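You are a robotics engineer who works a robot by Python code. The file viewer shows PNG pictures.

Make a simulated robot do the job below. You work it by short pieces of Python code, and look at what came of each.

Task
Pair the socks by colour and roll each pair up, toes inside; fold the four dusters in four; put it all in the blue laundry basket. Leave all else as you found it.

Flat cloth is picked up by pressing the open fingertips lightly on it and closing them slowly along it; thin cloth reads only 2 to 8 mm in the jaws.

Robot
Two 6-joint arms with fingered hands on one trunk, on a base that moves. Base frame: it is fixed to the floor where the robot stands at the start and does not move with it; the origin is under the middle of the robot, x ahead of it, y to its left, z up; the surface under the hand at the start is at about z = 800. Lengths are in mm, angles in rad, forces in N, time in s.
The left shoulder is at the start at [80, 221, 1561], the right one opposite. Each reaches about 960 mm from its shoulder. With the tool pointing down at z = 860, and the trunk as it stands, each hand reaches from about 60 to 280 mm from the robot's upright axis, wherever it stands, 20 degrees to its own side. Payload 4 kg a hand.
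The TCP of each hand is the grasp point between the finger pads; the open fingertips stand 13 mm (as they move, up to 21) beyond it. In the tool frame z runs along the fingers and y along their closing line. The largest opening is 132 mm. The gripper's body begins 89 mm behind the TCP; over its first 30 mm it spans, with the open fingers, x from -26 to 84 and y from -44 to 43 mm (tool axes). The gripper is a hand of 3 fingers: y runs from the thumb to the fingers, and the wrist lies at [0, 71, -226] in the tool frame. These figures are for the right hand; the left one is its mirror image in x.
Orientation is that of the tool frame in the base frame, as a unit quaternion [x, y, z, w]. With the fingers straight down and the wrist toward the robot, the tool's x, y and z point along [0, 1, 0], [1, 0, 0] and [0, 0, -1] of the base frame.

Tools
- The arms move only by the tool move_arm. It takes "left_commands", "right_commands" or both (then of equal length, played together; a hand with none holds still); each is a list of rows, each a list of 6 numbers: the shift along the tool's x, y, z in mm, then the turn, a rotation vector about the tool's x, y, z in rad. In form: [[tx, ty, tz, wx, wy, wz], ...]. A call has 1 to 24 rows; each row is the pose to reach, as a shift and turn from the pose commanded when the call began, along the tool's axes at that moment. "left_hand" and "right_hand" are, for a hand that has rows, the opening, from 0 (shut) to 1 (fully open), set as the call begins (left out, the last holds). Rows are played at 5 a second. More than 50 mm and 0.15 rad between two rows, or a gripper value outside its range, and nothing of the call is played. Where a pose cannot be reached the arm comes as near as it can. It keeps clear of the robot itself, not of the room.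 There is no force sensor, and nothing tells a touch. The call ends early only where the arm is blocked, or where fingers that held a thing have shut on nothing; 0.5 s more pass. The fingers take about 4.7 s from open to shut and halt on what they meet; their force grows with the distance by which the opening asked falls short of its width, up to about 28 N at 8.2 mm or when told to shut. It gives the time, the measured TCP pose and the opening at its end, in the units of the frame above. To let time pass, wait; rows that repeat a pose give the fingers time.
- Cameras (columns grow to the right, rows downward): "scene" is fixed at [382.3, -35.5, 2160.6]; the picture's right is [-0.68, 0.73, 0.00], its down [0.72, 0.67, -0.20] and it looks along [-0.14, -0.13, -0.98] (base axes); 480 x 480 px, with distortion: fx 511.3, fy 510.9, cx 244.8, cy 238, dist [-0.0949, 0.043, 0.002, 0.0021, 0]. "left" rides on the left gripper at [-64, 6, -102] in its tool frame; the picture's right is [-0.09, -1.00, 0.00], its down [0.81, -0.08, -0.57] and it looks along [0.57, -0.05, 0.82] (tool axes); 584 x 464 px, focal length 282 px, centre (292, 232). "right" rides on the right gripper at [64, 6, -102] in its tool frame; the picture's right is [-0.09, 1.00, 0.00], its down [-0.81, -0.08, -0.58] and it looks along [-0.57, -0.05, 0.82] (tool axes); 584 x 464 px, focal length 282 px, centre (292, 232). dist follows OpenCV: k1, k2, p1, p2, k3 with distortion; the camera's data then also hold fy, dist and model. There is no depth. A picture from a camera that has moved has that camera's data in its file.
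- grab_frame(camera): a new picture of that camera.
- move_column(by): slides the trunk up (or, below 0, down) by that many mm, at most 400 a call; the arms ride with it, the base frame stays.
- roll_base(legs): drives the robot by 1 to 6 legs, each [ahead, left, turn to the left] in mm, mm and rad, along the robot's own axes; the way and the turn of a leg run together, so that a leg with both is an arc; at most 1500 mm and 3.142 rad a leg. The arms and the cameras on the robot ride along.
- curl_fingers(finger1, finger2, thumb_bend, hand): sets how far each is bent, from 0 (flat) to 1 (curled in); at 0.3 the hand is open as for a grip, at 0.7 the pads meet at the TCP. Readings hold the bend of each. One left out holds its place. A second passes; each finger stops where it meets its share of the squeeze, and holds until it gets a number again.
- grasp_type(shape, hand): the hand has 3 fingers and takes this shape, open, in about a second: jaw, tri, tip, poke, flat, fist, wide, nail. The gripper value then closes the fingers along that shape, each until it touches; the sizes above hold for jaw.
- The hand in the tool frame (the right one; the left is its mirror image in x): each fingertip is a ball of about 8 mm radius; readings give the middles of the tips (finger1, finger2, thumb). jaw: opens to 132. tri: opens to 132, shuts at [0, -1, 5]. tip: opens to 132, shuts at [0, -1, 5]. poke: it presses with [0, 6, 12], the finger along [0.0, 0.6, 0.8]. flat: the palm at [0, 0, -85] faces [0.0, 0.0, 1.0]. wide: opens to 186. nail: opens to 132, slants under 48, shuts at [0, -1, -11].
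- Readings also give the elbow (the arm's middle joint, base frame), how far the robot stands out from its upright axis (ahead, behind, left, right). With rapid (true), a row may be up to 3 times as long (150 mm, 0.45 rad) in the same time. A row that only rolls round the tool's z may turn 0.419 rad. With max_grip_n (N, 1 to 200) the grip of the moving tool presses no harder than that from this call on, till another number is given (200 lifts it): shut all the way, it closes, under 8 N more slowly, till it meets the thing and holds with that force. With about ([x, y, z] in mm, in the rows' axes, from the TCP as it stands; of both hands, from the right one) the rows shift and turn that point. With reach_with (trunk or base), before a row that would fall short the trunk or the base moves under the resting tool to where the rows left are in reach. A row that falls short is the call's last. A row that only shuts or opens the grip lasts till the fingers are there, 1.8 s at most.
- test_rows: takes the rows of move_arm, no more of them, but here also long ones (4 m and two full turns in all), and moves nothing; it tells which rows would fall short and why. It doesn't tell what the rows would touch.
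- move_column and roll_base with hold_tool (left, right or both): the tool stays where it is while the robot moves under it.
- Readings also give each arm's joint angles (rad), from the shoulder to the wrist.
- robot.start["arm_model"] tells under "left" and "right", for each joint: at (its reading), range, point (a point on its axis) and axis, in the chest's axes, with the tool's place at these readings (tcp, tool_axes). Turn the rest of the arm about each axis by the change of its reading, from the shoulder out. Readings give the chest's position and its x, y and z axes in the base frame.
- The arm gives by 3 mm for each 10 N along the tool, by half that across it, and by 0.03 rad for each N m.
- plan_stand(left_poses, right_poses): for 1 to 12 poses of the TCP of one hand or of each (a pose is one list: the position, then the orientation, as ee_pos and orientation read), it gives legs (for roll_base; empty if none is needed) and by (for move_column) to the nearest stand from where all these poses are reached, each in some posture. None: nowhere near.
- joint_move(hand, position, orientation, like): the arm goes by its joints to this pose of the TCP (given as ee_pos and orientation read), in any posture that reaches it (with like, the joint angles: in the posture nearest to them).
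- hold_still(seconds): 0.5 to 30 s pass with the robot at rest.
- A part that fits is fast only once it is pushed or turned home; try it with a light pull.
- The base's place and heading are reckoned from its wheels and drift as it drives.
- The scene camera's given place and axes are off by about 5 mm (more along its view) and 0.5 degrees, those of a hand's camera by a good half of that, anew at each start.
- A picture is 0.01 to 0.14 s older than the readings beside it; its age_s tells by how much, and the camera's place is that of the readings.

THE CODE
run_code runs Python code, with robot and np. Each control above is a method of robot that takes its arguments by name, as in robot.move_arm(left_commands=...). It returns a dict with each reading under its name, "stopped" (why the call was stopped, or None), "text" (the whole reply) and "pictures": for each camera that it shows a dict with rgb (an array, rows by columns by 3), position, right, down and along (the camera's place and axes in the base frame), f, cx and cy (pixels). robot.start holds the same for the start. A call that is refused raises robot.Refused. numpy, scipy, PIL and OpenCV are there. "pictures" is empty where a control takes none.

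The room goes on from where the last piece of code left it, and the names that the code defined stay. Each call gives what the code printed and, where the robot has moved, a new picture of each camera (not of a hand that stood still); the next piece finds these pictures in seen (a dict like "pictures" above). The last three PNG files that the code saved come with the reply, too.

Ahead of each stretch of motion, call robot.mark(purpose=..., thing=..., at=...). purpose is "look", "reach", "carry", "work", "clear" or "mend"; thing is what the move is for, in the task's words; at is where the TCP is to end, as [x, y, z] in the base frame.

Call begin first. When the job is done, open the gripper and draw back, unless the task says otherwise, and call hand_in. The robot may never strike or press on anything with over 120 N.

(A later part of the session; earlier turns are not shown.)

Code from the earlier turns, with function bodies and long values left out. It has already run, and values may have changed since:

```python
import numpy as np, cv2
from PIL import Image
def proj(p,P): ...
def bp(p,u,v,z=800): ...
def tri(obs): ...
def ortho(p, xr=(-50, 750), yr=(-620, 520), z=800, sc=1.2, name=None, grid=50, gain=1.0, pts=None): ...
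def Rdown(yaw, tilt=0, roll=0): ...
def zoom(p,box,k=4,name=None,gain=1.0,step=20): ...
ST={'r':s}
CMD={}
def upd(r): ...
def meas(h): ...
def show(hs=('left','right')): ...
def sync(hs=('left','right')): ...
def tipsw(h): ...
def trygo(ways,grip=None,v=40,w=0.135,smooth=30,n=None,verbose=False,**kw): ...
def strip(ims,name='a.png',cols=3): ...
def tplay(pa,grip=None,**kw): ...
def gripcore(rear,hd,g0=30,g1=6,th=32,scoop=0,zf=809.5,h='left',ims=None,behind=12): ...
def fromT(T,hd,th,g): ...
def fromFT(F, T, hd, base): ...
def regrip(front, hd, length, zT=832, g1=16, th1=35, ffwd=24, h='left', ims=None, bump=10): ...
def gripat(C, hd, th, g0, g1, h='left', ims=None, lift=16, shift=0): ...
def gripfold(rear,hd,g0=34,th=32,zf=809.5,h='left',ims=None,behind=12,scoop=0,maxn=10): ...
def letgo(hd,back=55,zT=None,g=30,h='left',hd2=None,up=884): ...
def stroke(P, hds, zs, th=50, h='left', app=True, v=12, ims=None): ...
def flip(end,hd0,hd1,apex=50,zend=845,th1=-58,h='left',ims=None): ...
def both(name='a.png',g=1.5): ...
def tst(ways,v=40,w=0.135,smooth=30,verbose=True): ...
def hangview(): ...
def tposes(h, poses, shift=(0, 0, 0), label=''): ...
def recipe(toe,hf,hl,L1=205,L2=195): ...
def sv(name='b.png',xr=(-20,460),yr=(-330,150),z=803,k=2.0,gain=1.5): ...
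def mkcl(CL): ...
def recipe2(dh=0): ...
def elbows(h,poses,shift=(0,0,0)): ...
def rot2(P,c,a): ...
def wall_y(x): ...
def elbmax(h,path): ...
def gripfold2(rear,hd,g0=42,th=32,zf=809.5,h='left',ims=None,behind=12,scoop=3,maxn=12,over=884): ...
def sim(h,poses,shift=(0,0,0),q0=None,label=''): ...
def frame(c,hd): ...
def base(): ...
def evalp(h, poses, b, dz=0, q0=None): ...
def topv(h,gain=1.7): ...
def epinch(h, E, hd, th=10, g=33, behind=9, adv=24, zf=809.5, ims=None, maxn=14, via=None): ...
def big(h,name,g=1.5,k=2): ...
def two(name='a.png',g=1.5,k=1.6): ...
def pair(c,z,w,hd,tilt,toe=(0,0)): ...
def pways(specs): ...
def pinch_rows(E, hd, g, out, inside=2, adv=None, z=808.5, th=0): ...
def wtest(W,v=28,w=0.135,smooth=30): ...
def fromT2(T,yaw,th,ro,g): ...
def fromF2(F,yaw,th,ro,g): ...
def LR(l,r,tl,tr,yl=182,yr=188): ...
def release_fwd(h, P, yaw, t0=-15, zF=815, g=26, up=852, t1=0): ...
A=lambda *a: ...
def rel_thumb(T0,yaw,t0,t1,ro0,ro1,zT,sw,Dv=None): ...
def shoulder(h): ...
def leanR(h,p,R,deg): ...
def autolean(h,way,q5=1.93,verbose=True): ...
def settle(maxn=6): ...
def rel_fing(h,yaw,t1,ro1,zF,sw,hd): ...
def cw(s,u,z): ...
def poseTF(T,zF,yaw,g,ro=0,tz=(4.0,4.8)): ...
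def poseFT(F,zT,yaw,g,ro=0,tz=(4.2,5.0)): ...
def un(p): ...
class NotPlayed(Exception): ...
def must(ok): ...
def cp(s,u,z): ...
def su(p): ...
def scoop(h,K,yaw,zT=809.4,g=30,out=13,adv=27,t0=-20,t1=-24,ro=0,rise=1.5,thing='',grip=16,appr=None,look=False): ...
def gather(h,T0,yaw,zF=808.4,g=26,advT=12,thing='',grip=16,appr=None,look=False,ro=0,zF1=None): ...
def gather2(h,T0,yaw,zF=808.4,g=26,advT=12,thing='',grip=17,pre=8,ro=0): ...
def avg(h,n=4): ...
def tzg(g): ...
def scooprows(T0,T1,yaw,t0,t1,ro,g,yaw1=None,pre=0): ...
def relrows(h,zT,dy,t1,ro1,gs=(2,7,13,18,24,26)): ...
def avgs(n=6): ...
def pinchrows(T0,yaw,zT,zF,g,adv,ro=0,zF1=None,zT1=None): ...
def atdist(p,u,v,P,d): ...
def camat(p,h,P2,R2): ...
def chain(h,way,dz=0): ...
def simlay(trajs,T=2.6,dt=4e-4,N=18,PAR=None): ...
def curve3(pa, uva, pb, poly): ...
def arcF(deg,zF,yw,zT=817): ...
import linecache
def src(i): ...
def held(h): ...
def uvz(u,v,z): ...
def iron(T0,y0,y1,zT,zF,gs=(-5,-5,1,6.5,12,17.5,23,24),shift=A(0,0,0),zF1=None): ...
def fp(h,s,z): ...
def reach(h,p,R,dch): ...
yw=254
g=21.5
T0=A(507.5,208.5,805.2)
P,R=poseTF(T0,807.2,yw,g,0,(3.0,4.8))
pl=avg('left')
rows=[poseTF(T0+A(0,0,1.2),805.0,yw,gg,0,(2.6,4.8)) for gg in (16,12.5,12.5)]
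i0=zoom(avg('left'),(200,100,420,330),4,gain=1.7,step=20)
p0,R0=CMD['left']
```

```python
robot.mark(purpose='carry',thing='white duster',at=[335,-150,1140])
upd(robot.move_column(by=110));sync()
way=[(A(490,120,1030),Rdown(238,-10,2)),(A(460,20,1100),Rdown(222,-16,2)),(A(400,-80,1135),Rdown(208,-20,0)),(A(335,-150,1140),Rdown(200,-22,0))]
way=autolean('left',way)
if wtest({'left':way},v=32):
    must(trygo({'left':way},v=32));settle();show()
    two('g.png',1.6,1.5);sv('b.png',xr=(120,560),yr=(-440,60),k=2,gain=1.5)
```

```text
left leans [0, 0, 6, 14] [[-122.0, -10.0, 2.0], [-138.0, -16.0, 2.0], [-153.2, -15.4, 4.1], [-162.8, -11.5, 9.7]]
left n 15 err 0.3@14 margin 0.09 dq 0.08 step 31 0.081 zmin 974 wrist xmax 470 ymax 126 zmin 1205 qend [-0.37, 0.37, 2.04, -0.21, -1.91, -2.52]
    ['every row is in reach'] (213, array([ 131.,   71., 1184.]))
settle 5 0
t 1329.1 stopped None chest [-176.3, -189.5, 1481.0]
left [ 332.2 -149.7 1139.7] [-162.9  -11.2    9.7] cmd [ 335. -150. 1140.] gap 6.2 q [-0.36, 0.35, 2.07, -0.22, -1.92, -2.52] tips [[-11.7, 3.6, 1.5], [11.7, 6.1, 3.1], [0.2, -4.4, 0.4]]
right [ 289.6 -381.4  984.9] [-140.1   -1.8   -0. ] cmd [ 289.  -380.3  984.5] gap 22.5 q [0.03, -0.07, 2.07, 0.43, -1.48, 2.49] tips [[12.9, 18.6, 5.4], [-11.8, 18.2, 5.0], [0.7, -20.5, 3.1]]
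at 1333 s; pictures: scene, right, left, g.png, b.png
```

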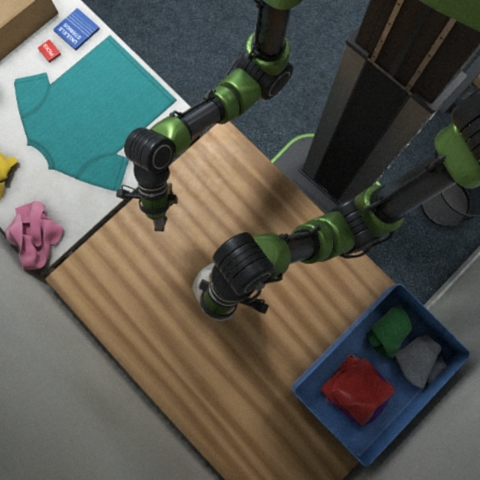

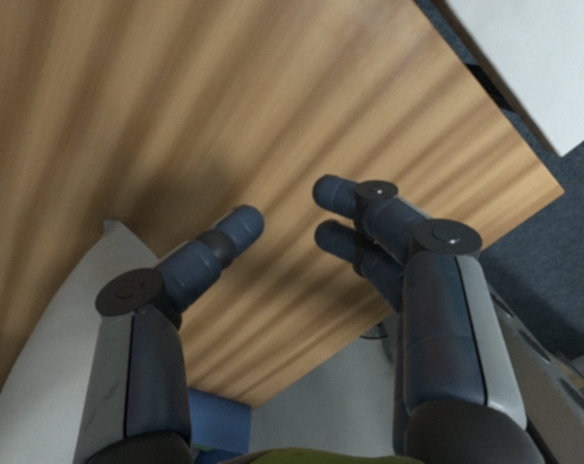

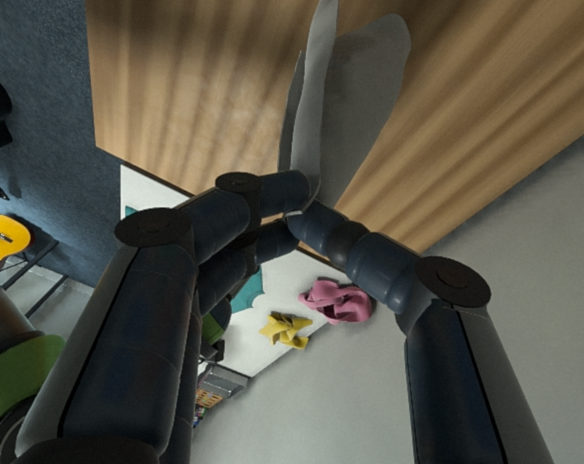

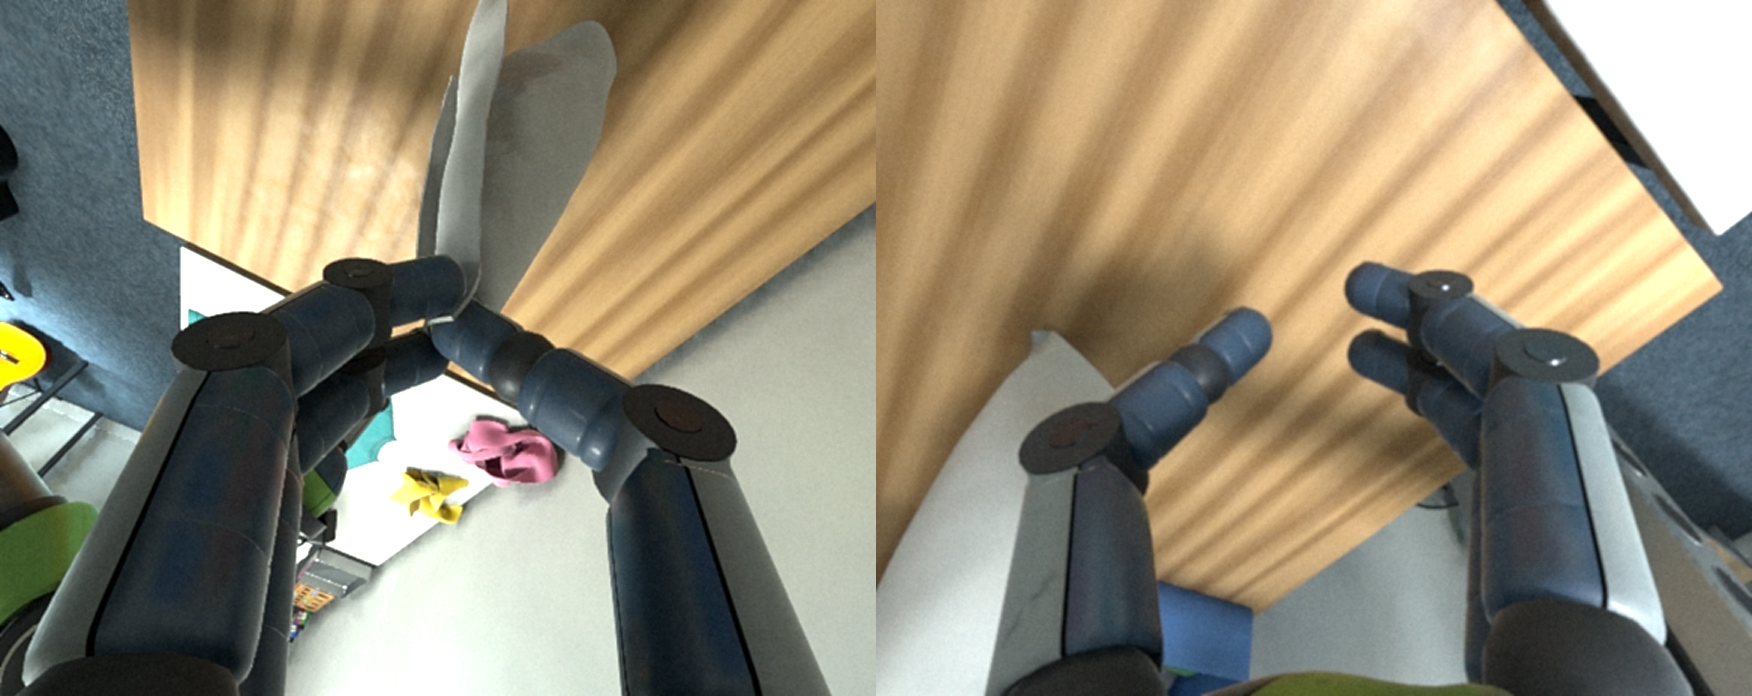

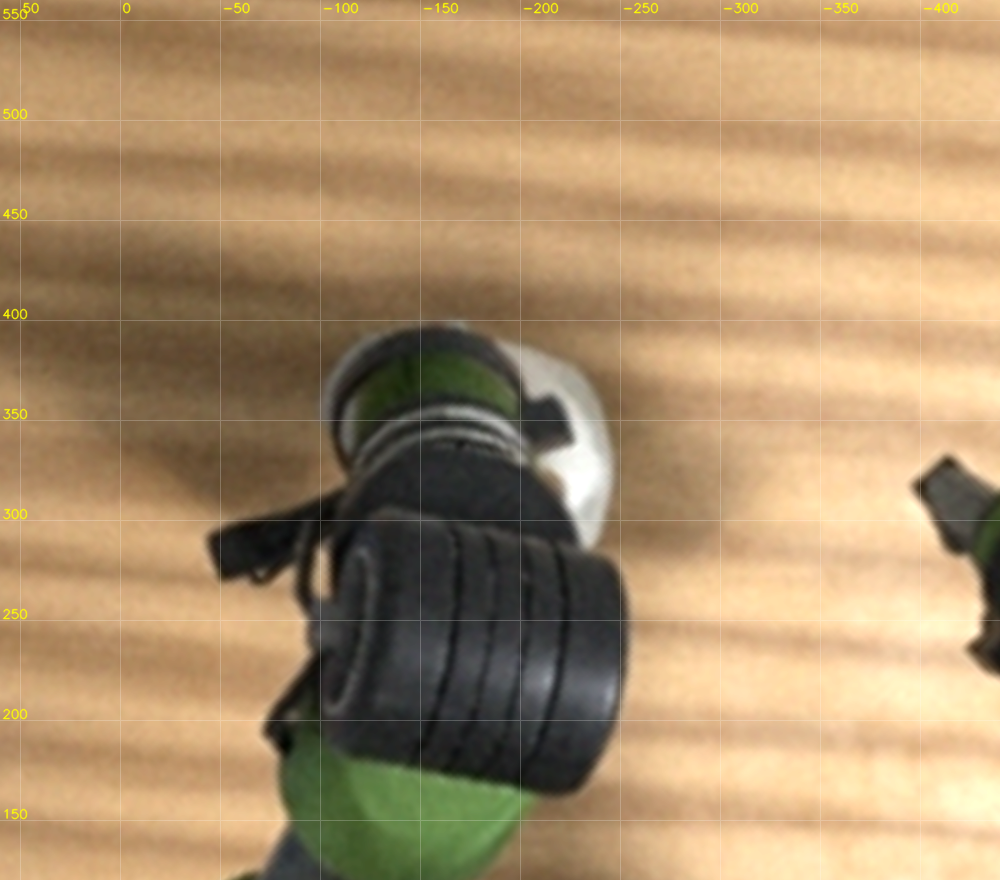

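```python
pl=avg('left',3);pr=avg('right',3)
a=zoom(pl,(250,0,430,230),4,gain=2.4,step=20);b=zoom(pr,(0,190,230,464),3.36,gain=1.5,step=20)
strip([a,b],'s.png',2)
Pn=meas('left')[0]
for uv in [(303,50),(330,0),(395,14),(410,45),(335,38)]: print(uv,[np.round(atdist(pl,*uv,Pn,d)) for d in (120,240,320)])
print(np.round(bp(pr,105,221,802)),np.round(proj(pl,bp(pr,105,221,802))))
```

```text
(303, 50) [array([ 300., -119., 1028.]), array([ 289., -150.,  904.]), array([ 282., -170.,  824.])]
(330, 0) [array([ 305.,  -90., 1039.]), array([ 296., -105.,  907.]), array([ 291., -114.,  824.])]
(395, 14) [array([ 339.,  -82., 1041.]), array([353., -90., 908.]), array([362., -96., 826.])]
(410, 45) [array([ 354.,  -90., 1038.]), array([ 379., -104.,  909.]), array([ 394., -112.,  828.])]
(335, 38) [array([ 316., -105., 1029.]), array([ 314., -128.,  901.]), array([ 312., -143.,  820.])]
[ 400. -167.  802.] [385.  87.]
at 1333 s; pictures: s.png
```

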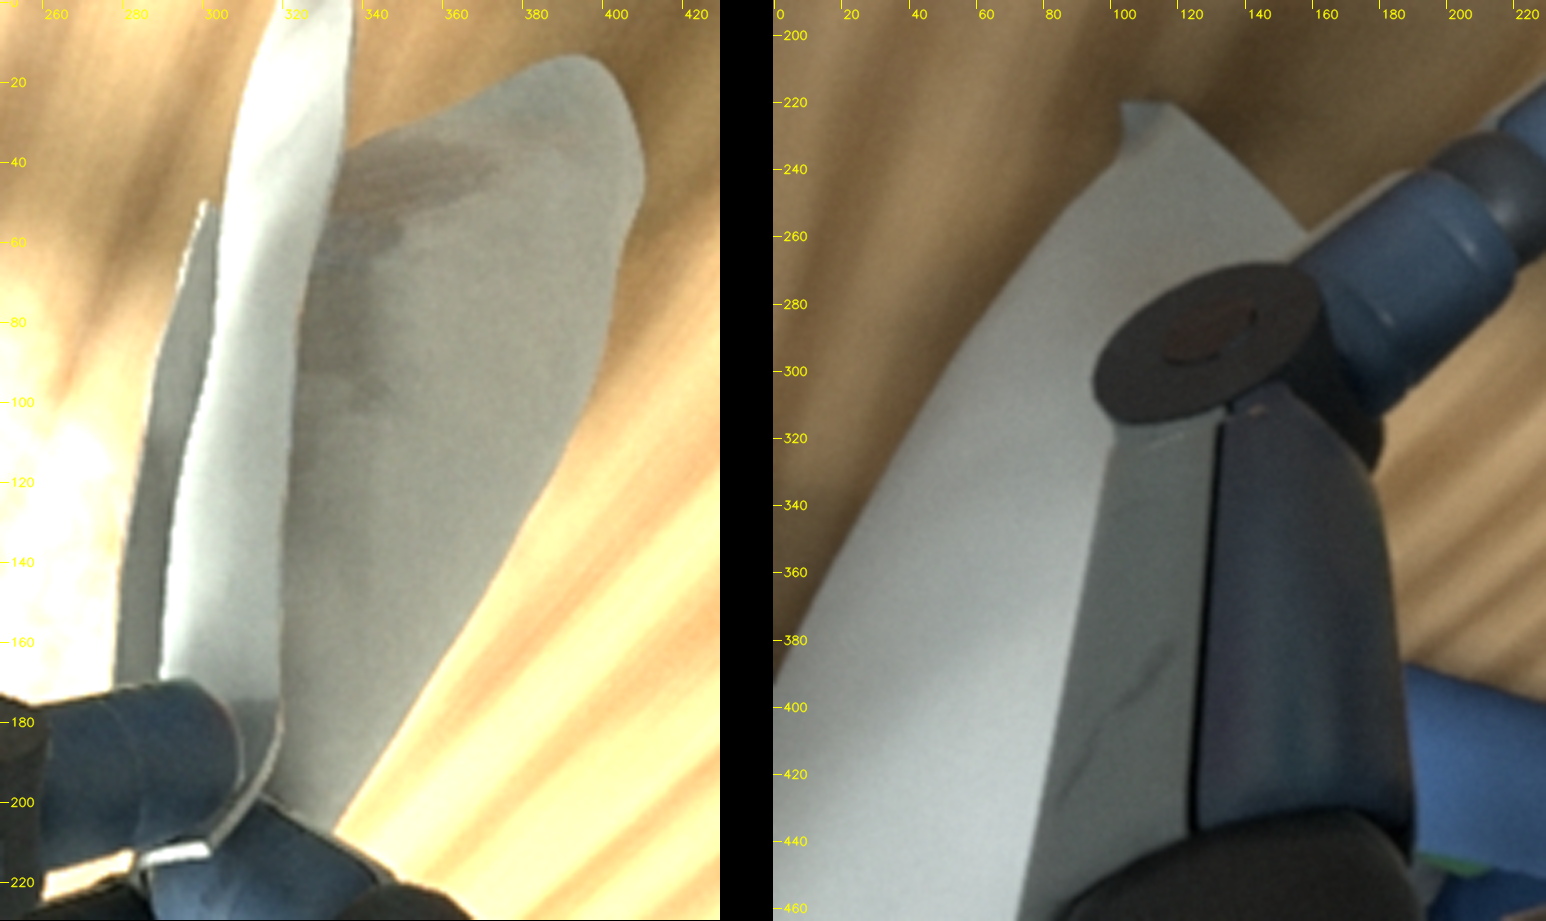

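```python
way=[(A(330,-148,1146),Rdown(235,-18,10)),(A(326,-144,1142),Rdown(272,-22,10))]
way=autolean('left',way)
robot.mark(purpose='work',thing='white duster: turn it before spreading',at=way[-1][0].tolist())
if wtest({'left':way},v=26):
    must(trygo({'left':way},v=26));settle();show(('left',))
    pl=avg('left',2);pr=avg('right',2)
    strip([zoom(pl,(200,0,480,260),3.4,gain=2.0,step=20),zoom(pr,(0,190,230,464),3.22,gain=1.5,step=20)],'s.png',2);sv('b.png',xr=(200,460),yr=(-300,-20),z=880,k=3,gain=1.3)
```

```text
left leans [16, 26] [[-129.5, -14.0, 26.1], [-100.4, -30.4, 37.5]]
left n 12 err 0.3@0 margin 0.09 dq 0.14 step 1 0.125 zmin 1141 wrist xmax 294 ymax -90 zmin 1332 qend [-0.39, 0.05, 2.33, -0.37, -1.92, -1.18]
    ['every row is in reach'] (333, array([ -45.,   10., 1109.]))
settle 5 156
t 1335.6 stopped None chest [-176.9, -189.3, 1481.0]
left [ 323.1 -143.4 1141.9] [-101.   -30.4   37.8] cmd [ 326. -144. 1142.] gap 5.2 q [-0.39, 0.04, 2.35, -0.36, -1.92, -1.19] tips [[-11.4, 5.3, 2.9], [11.6, 4.5, 2.5], [0.2, -4.4, 0.4]]
at 1340 s; pictures: scene, left, s.png, b.png
```

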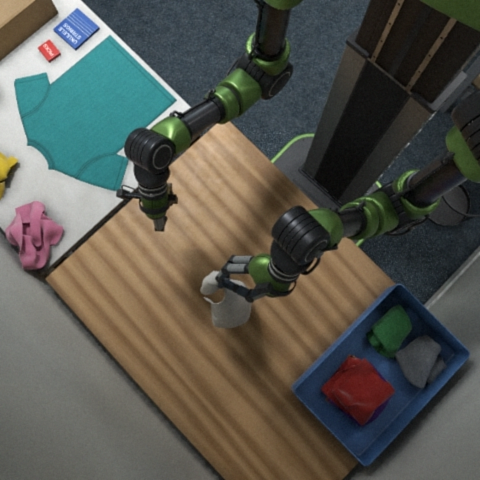

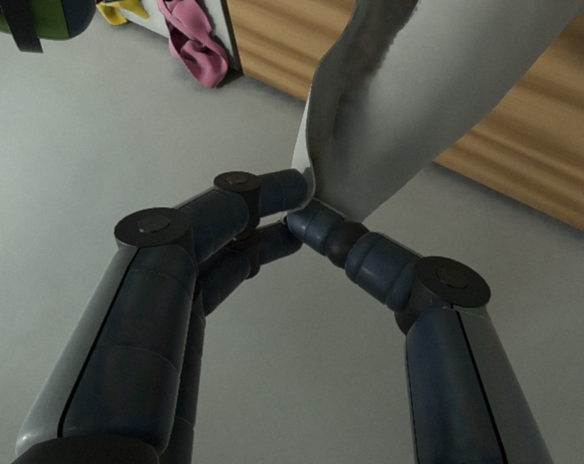

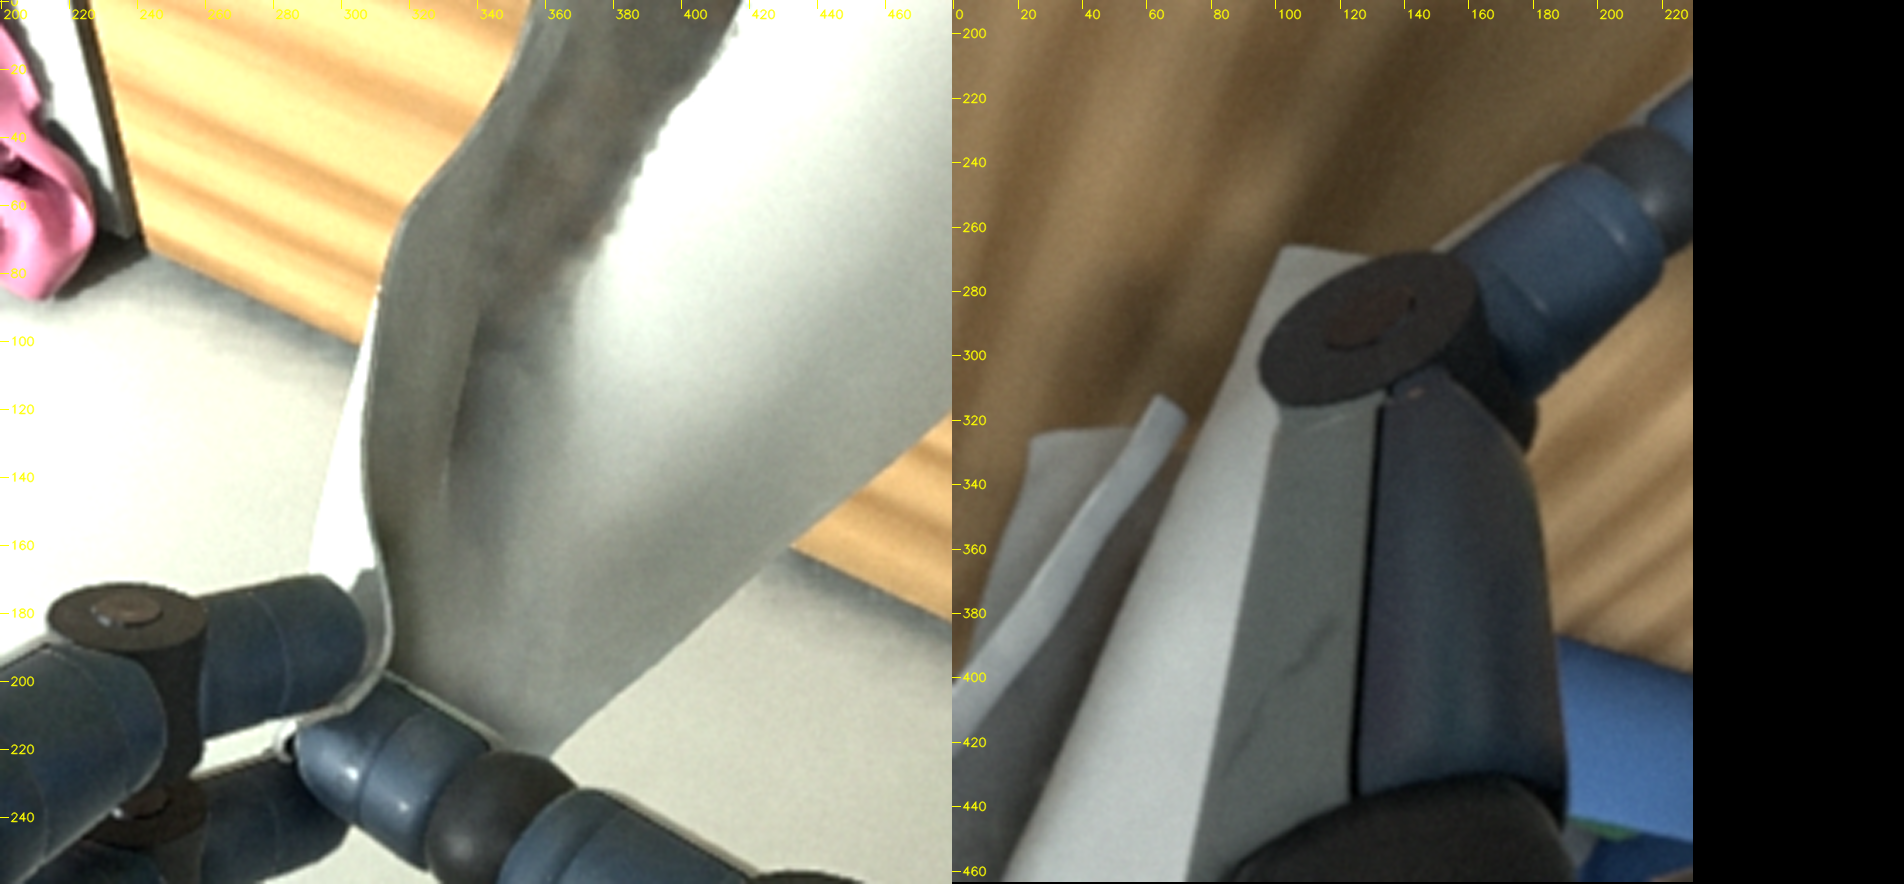

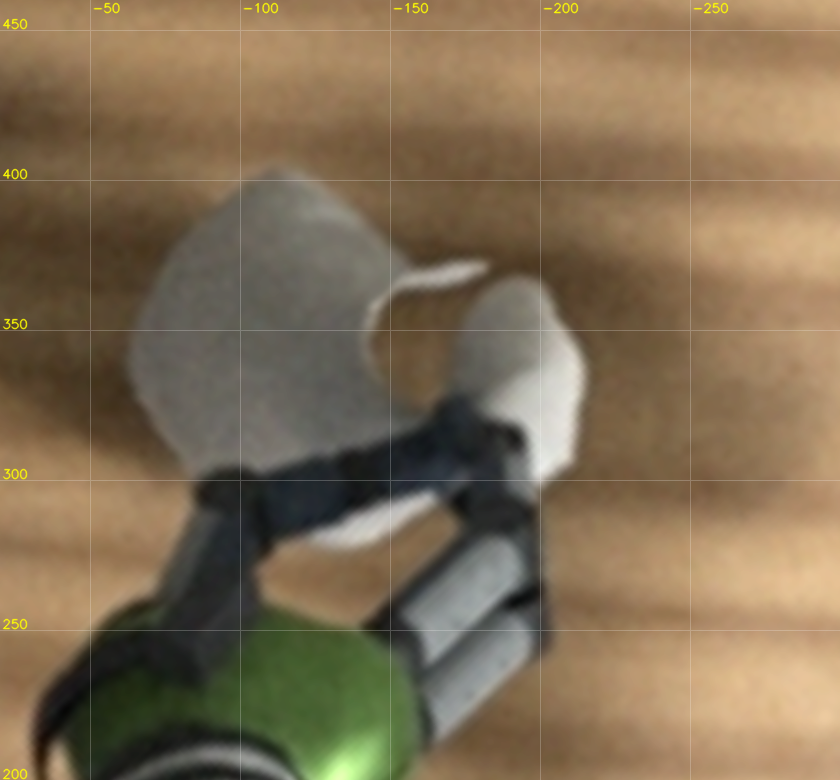

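```python
S=avgs(3);pr=avg('right',2)
for nm,P_,uv in (('flap',A(372,-183,880),(64,312)),('flapb',A(372,-183,880),(71,318)),('cone',A(368,-192,880),(102,266)),('big',A(403,-112,880),(24,324))):
    print(nm,tri([(S,*proj(S,P_)),(pr,*uv)]))
strip([zoom(S,(190,255,265,340),10,gain=1.5,step=10),zoom(pr,(0,190,230,464),3.1,gain=1.6,step=20)],'s.png',2)
```

```text
flap (array([ 372.59541718, -177.29493128,  929.48874226]), [array([-0.1,  0.1]), array([0.4, 0.2])])
flapb (array([ 369.21577141, -176.53482255,  931.86127626]), [array([ 1. , -0.8]), array([-4. , -1.5])])
cone (array([ 368.56761042, -191.5490672 ,  884.45232377]), [array([-0.2,  0.1]), array([0.5, 0.3])])
big (array([ 403.85514692, -110.39014379,  911.64232143]), [array([-0.5,  0.4]), array([1.7, 0.7])])
at 1340 s; pictures: s.png
```

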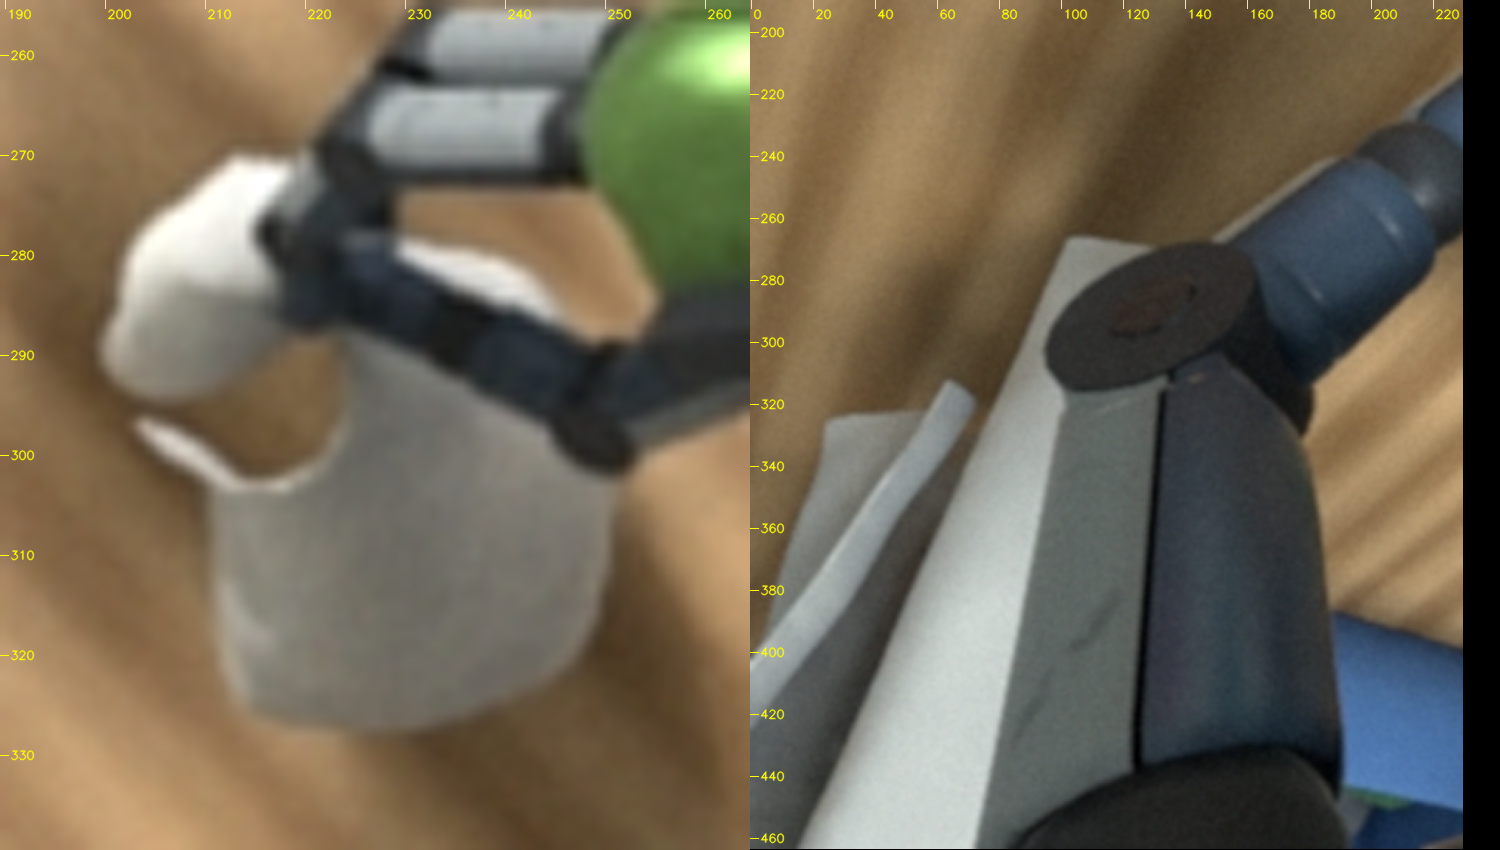

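```python
R1=CMD['left'][1]
way=[(A(316,-138,1105),R1),(A(280,-117,1050),R1),(A(240,-94,998),Rdown(259,-28,32)),(A(200,-70,948),Rdown(256,-22,22)),(A(165,-50,900),Rdown(252,-15,12))]
robot.mark(purpose='work',thing='white duster: lay it out',at=way[-1][0].tolist())
if wtest({'left':way},v=24):
    must(trygo({'left':way},v=24));show(('left',))
    two('g.png',1.6,1.5);ortho(avgs(),xr=(160,480),yr=(-300,20),z=815,sc=3,grid=20,gain=1.3,name='b.png')
```

```text
left n 14 err 0.2@13 margin 0.13 dq 0.07 step 24 0.091 zmin 900 wrist xmax 193 ymax -38 zmin 1132 qend [-0.35, -0.41, 2.12, -0.45, -1.55, -1.46]
    ['every row is in reach'] (277, array([-206.,   72., 1121.]))
t 1343.0 stopped None chest [-177.7, -188.9, 1481.0]
left [164.2 -47.3 898.8] [-108.5  -14.8   12.4] cmd [165. -50. 900.] gap 4.8 q [-0.33, -0.42, 2.12, -0.45, -1.53, -1.47] tips [[-11.4, 5.3, 2.9], [11.6, 5.3, 3.4], [0.2, -4.4, 0.4]]
at 1343 s; pictures: scene, left, g.png, b.png
```

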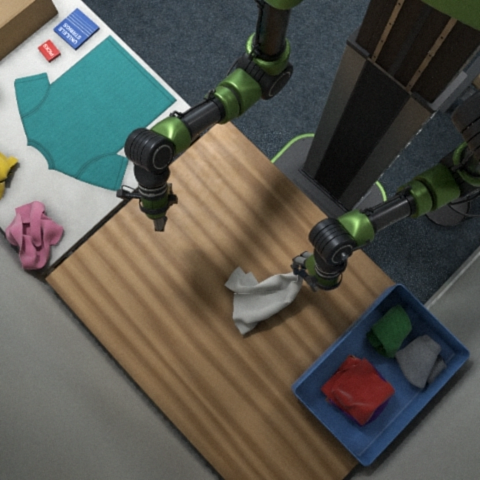

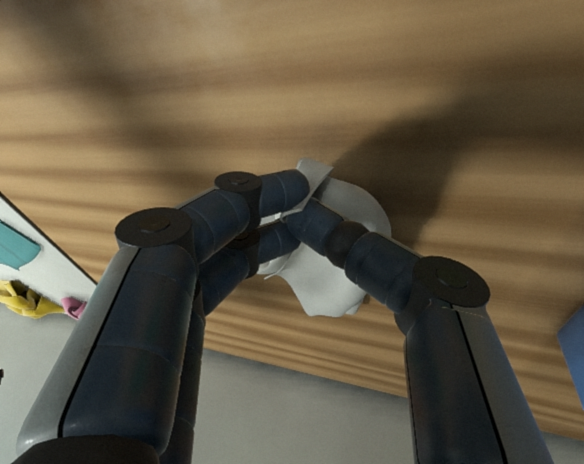

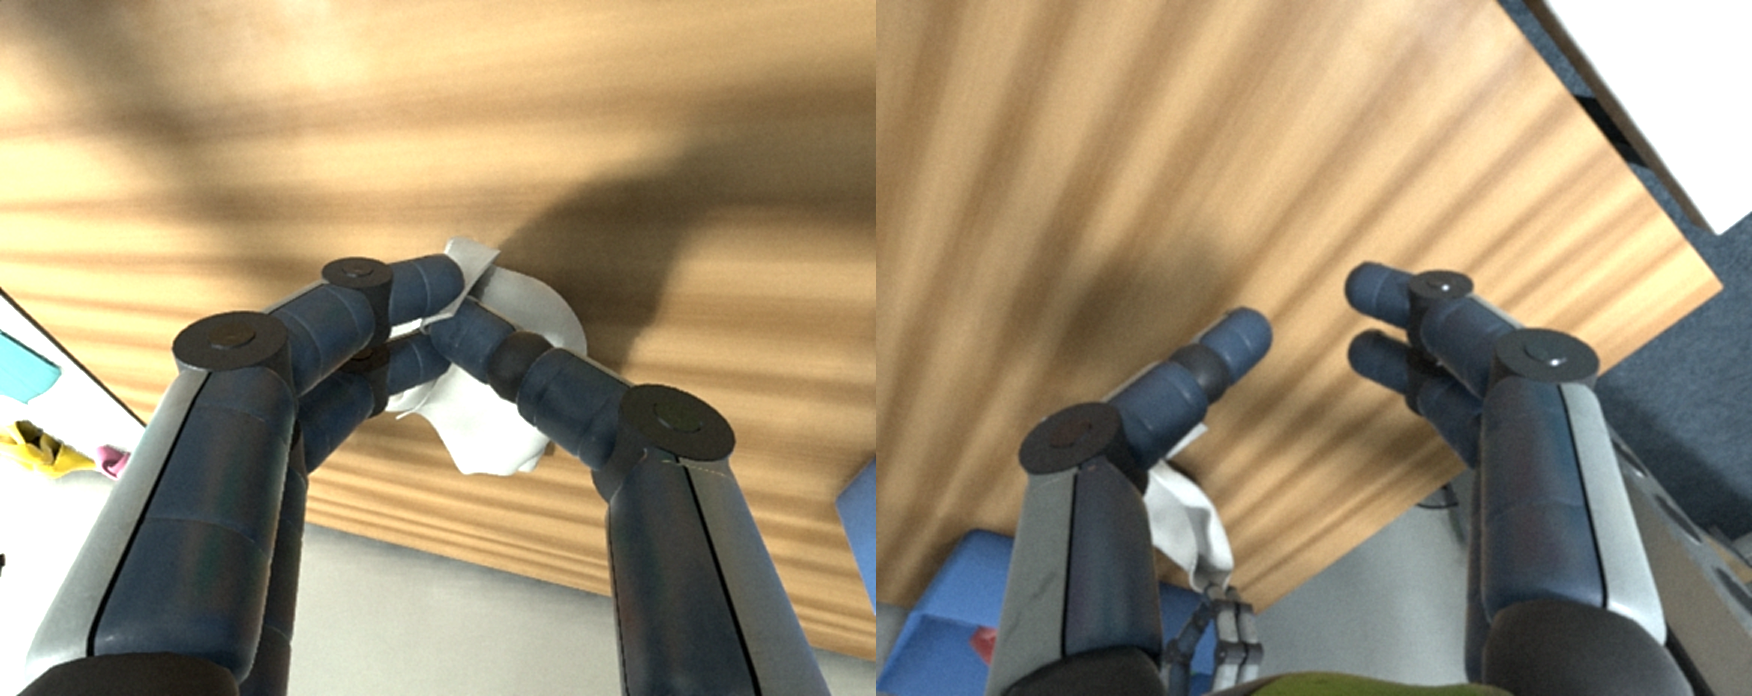

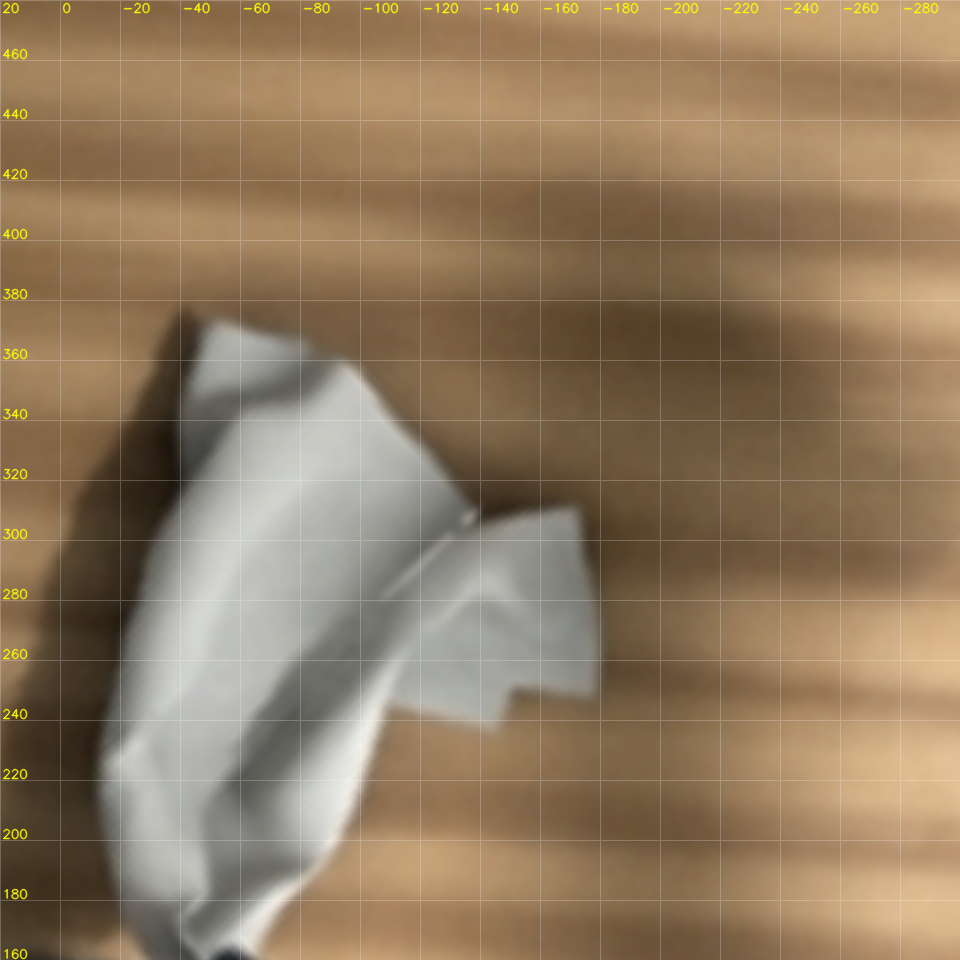

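```python
import time
ks=sorted(int(k[4:]) for k in linecache.cache if k.startswith('code') and k[4:].isdigit())
show()
S=avgs(6)
ortho(S,xr=(120,480),yr=(-320,40),z=815,sc=2.6,grid=20,gain=1.3,name='b.png')
two('g.png',1.5,1.6)
Image.fromarray(cv2.resize(S['rgb'],None,fx=2,fy=2,interpolation=cv2.INTER_CUBIC)).save('s.png')
```

```text
t 1343.0 stopped None chest [-177.7, -188.9, 1481.0]
left [164.2 -47.3 898.8] [-108.5  -14.8   12.4] cmd [165. -50. 900.] gap 4.8 q [-0.33, -0.42, 2.12, -0.45, -1.53, -1.47] tips [[-11.4, 5.3, 2.9], [11.6, 5.3, 3.4], [0.2, -4.4, 0.4]]
right [ 289.7 -381.   984.9] [-140.1   -1.8   -0. ] cmd [ 289.  -380.3  984.5] gap 22.5 q [0.03, -0.06, 2.07, 0.43, -1.48, 2.49] tips [[12.9, 18.6, 5.4], [-11.8, 18.2, 5.0], [0.7, -20.5, 3.1]]
at 1343 s; pictures: b.png, g.png, s.png
```

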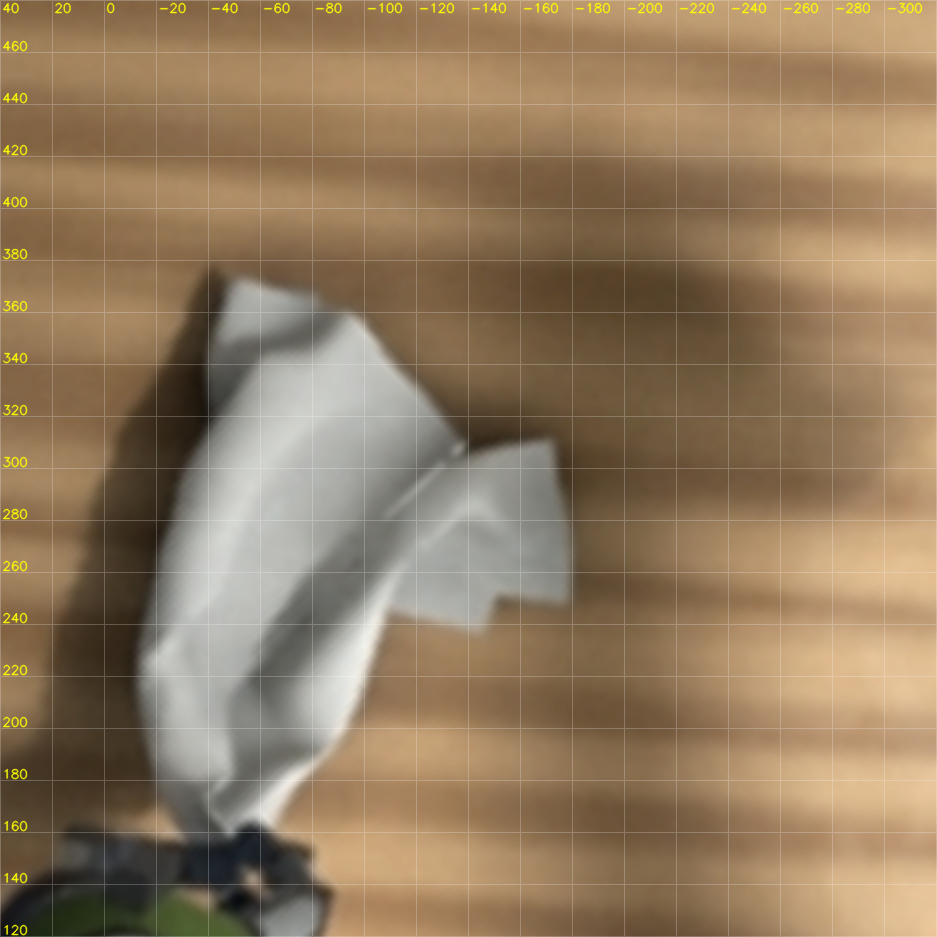

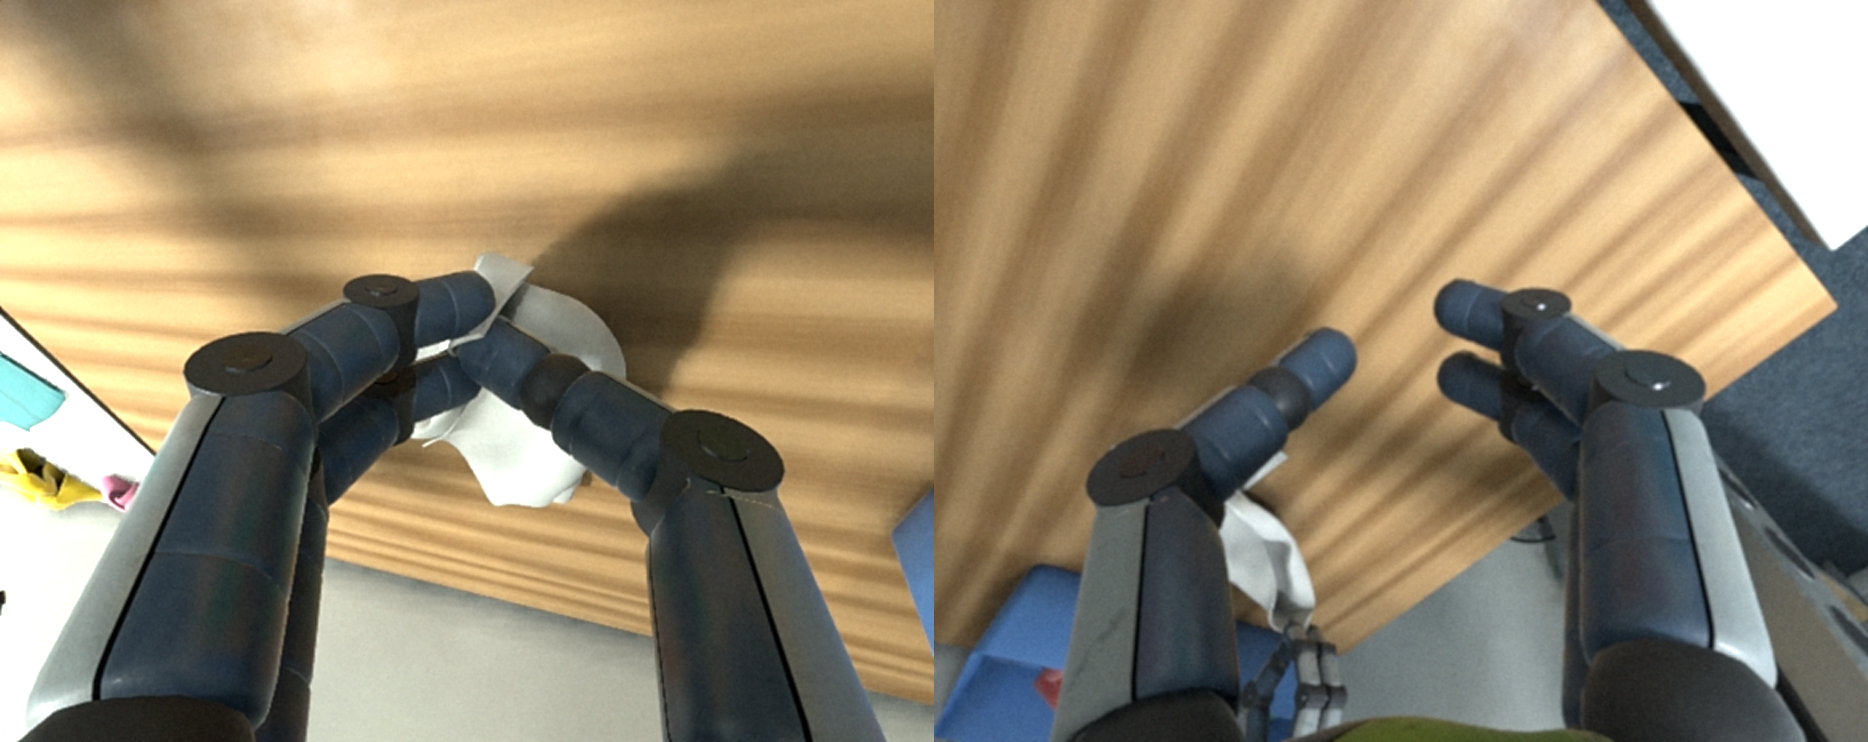

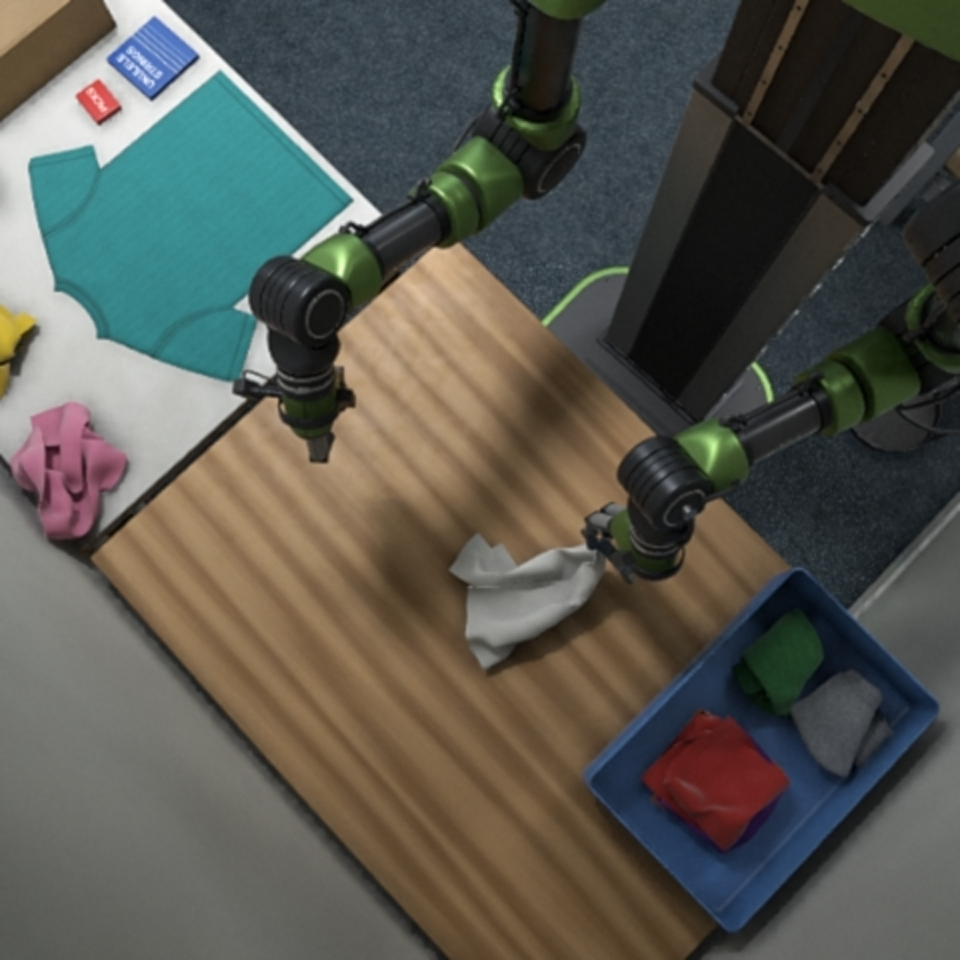

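```python
pl=avg('left',5);pr=avg('right',5)
a=zoom(pl,(240,140,410,330),5,gain=1.3,step=10)
b=zoom(pr,(160,270,260,410),6.78,gain=1.6,step=10)
strip([a,b],'s.png',2)
zoom(S,(215,255,315,345),10,gain=1.5,step=10,name='b.png')
print(tri([(S,*proj(S,A(310,-138,815))),(pl,265,277)]))
```

```text
(array([ 311.4027717 , -135.47527353,  825.64588002]), [array([0.2, 0.7]), array([-1.7, -0.5])])
at 1343 s; pictures: s.png, b.png
```

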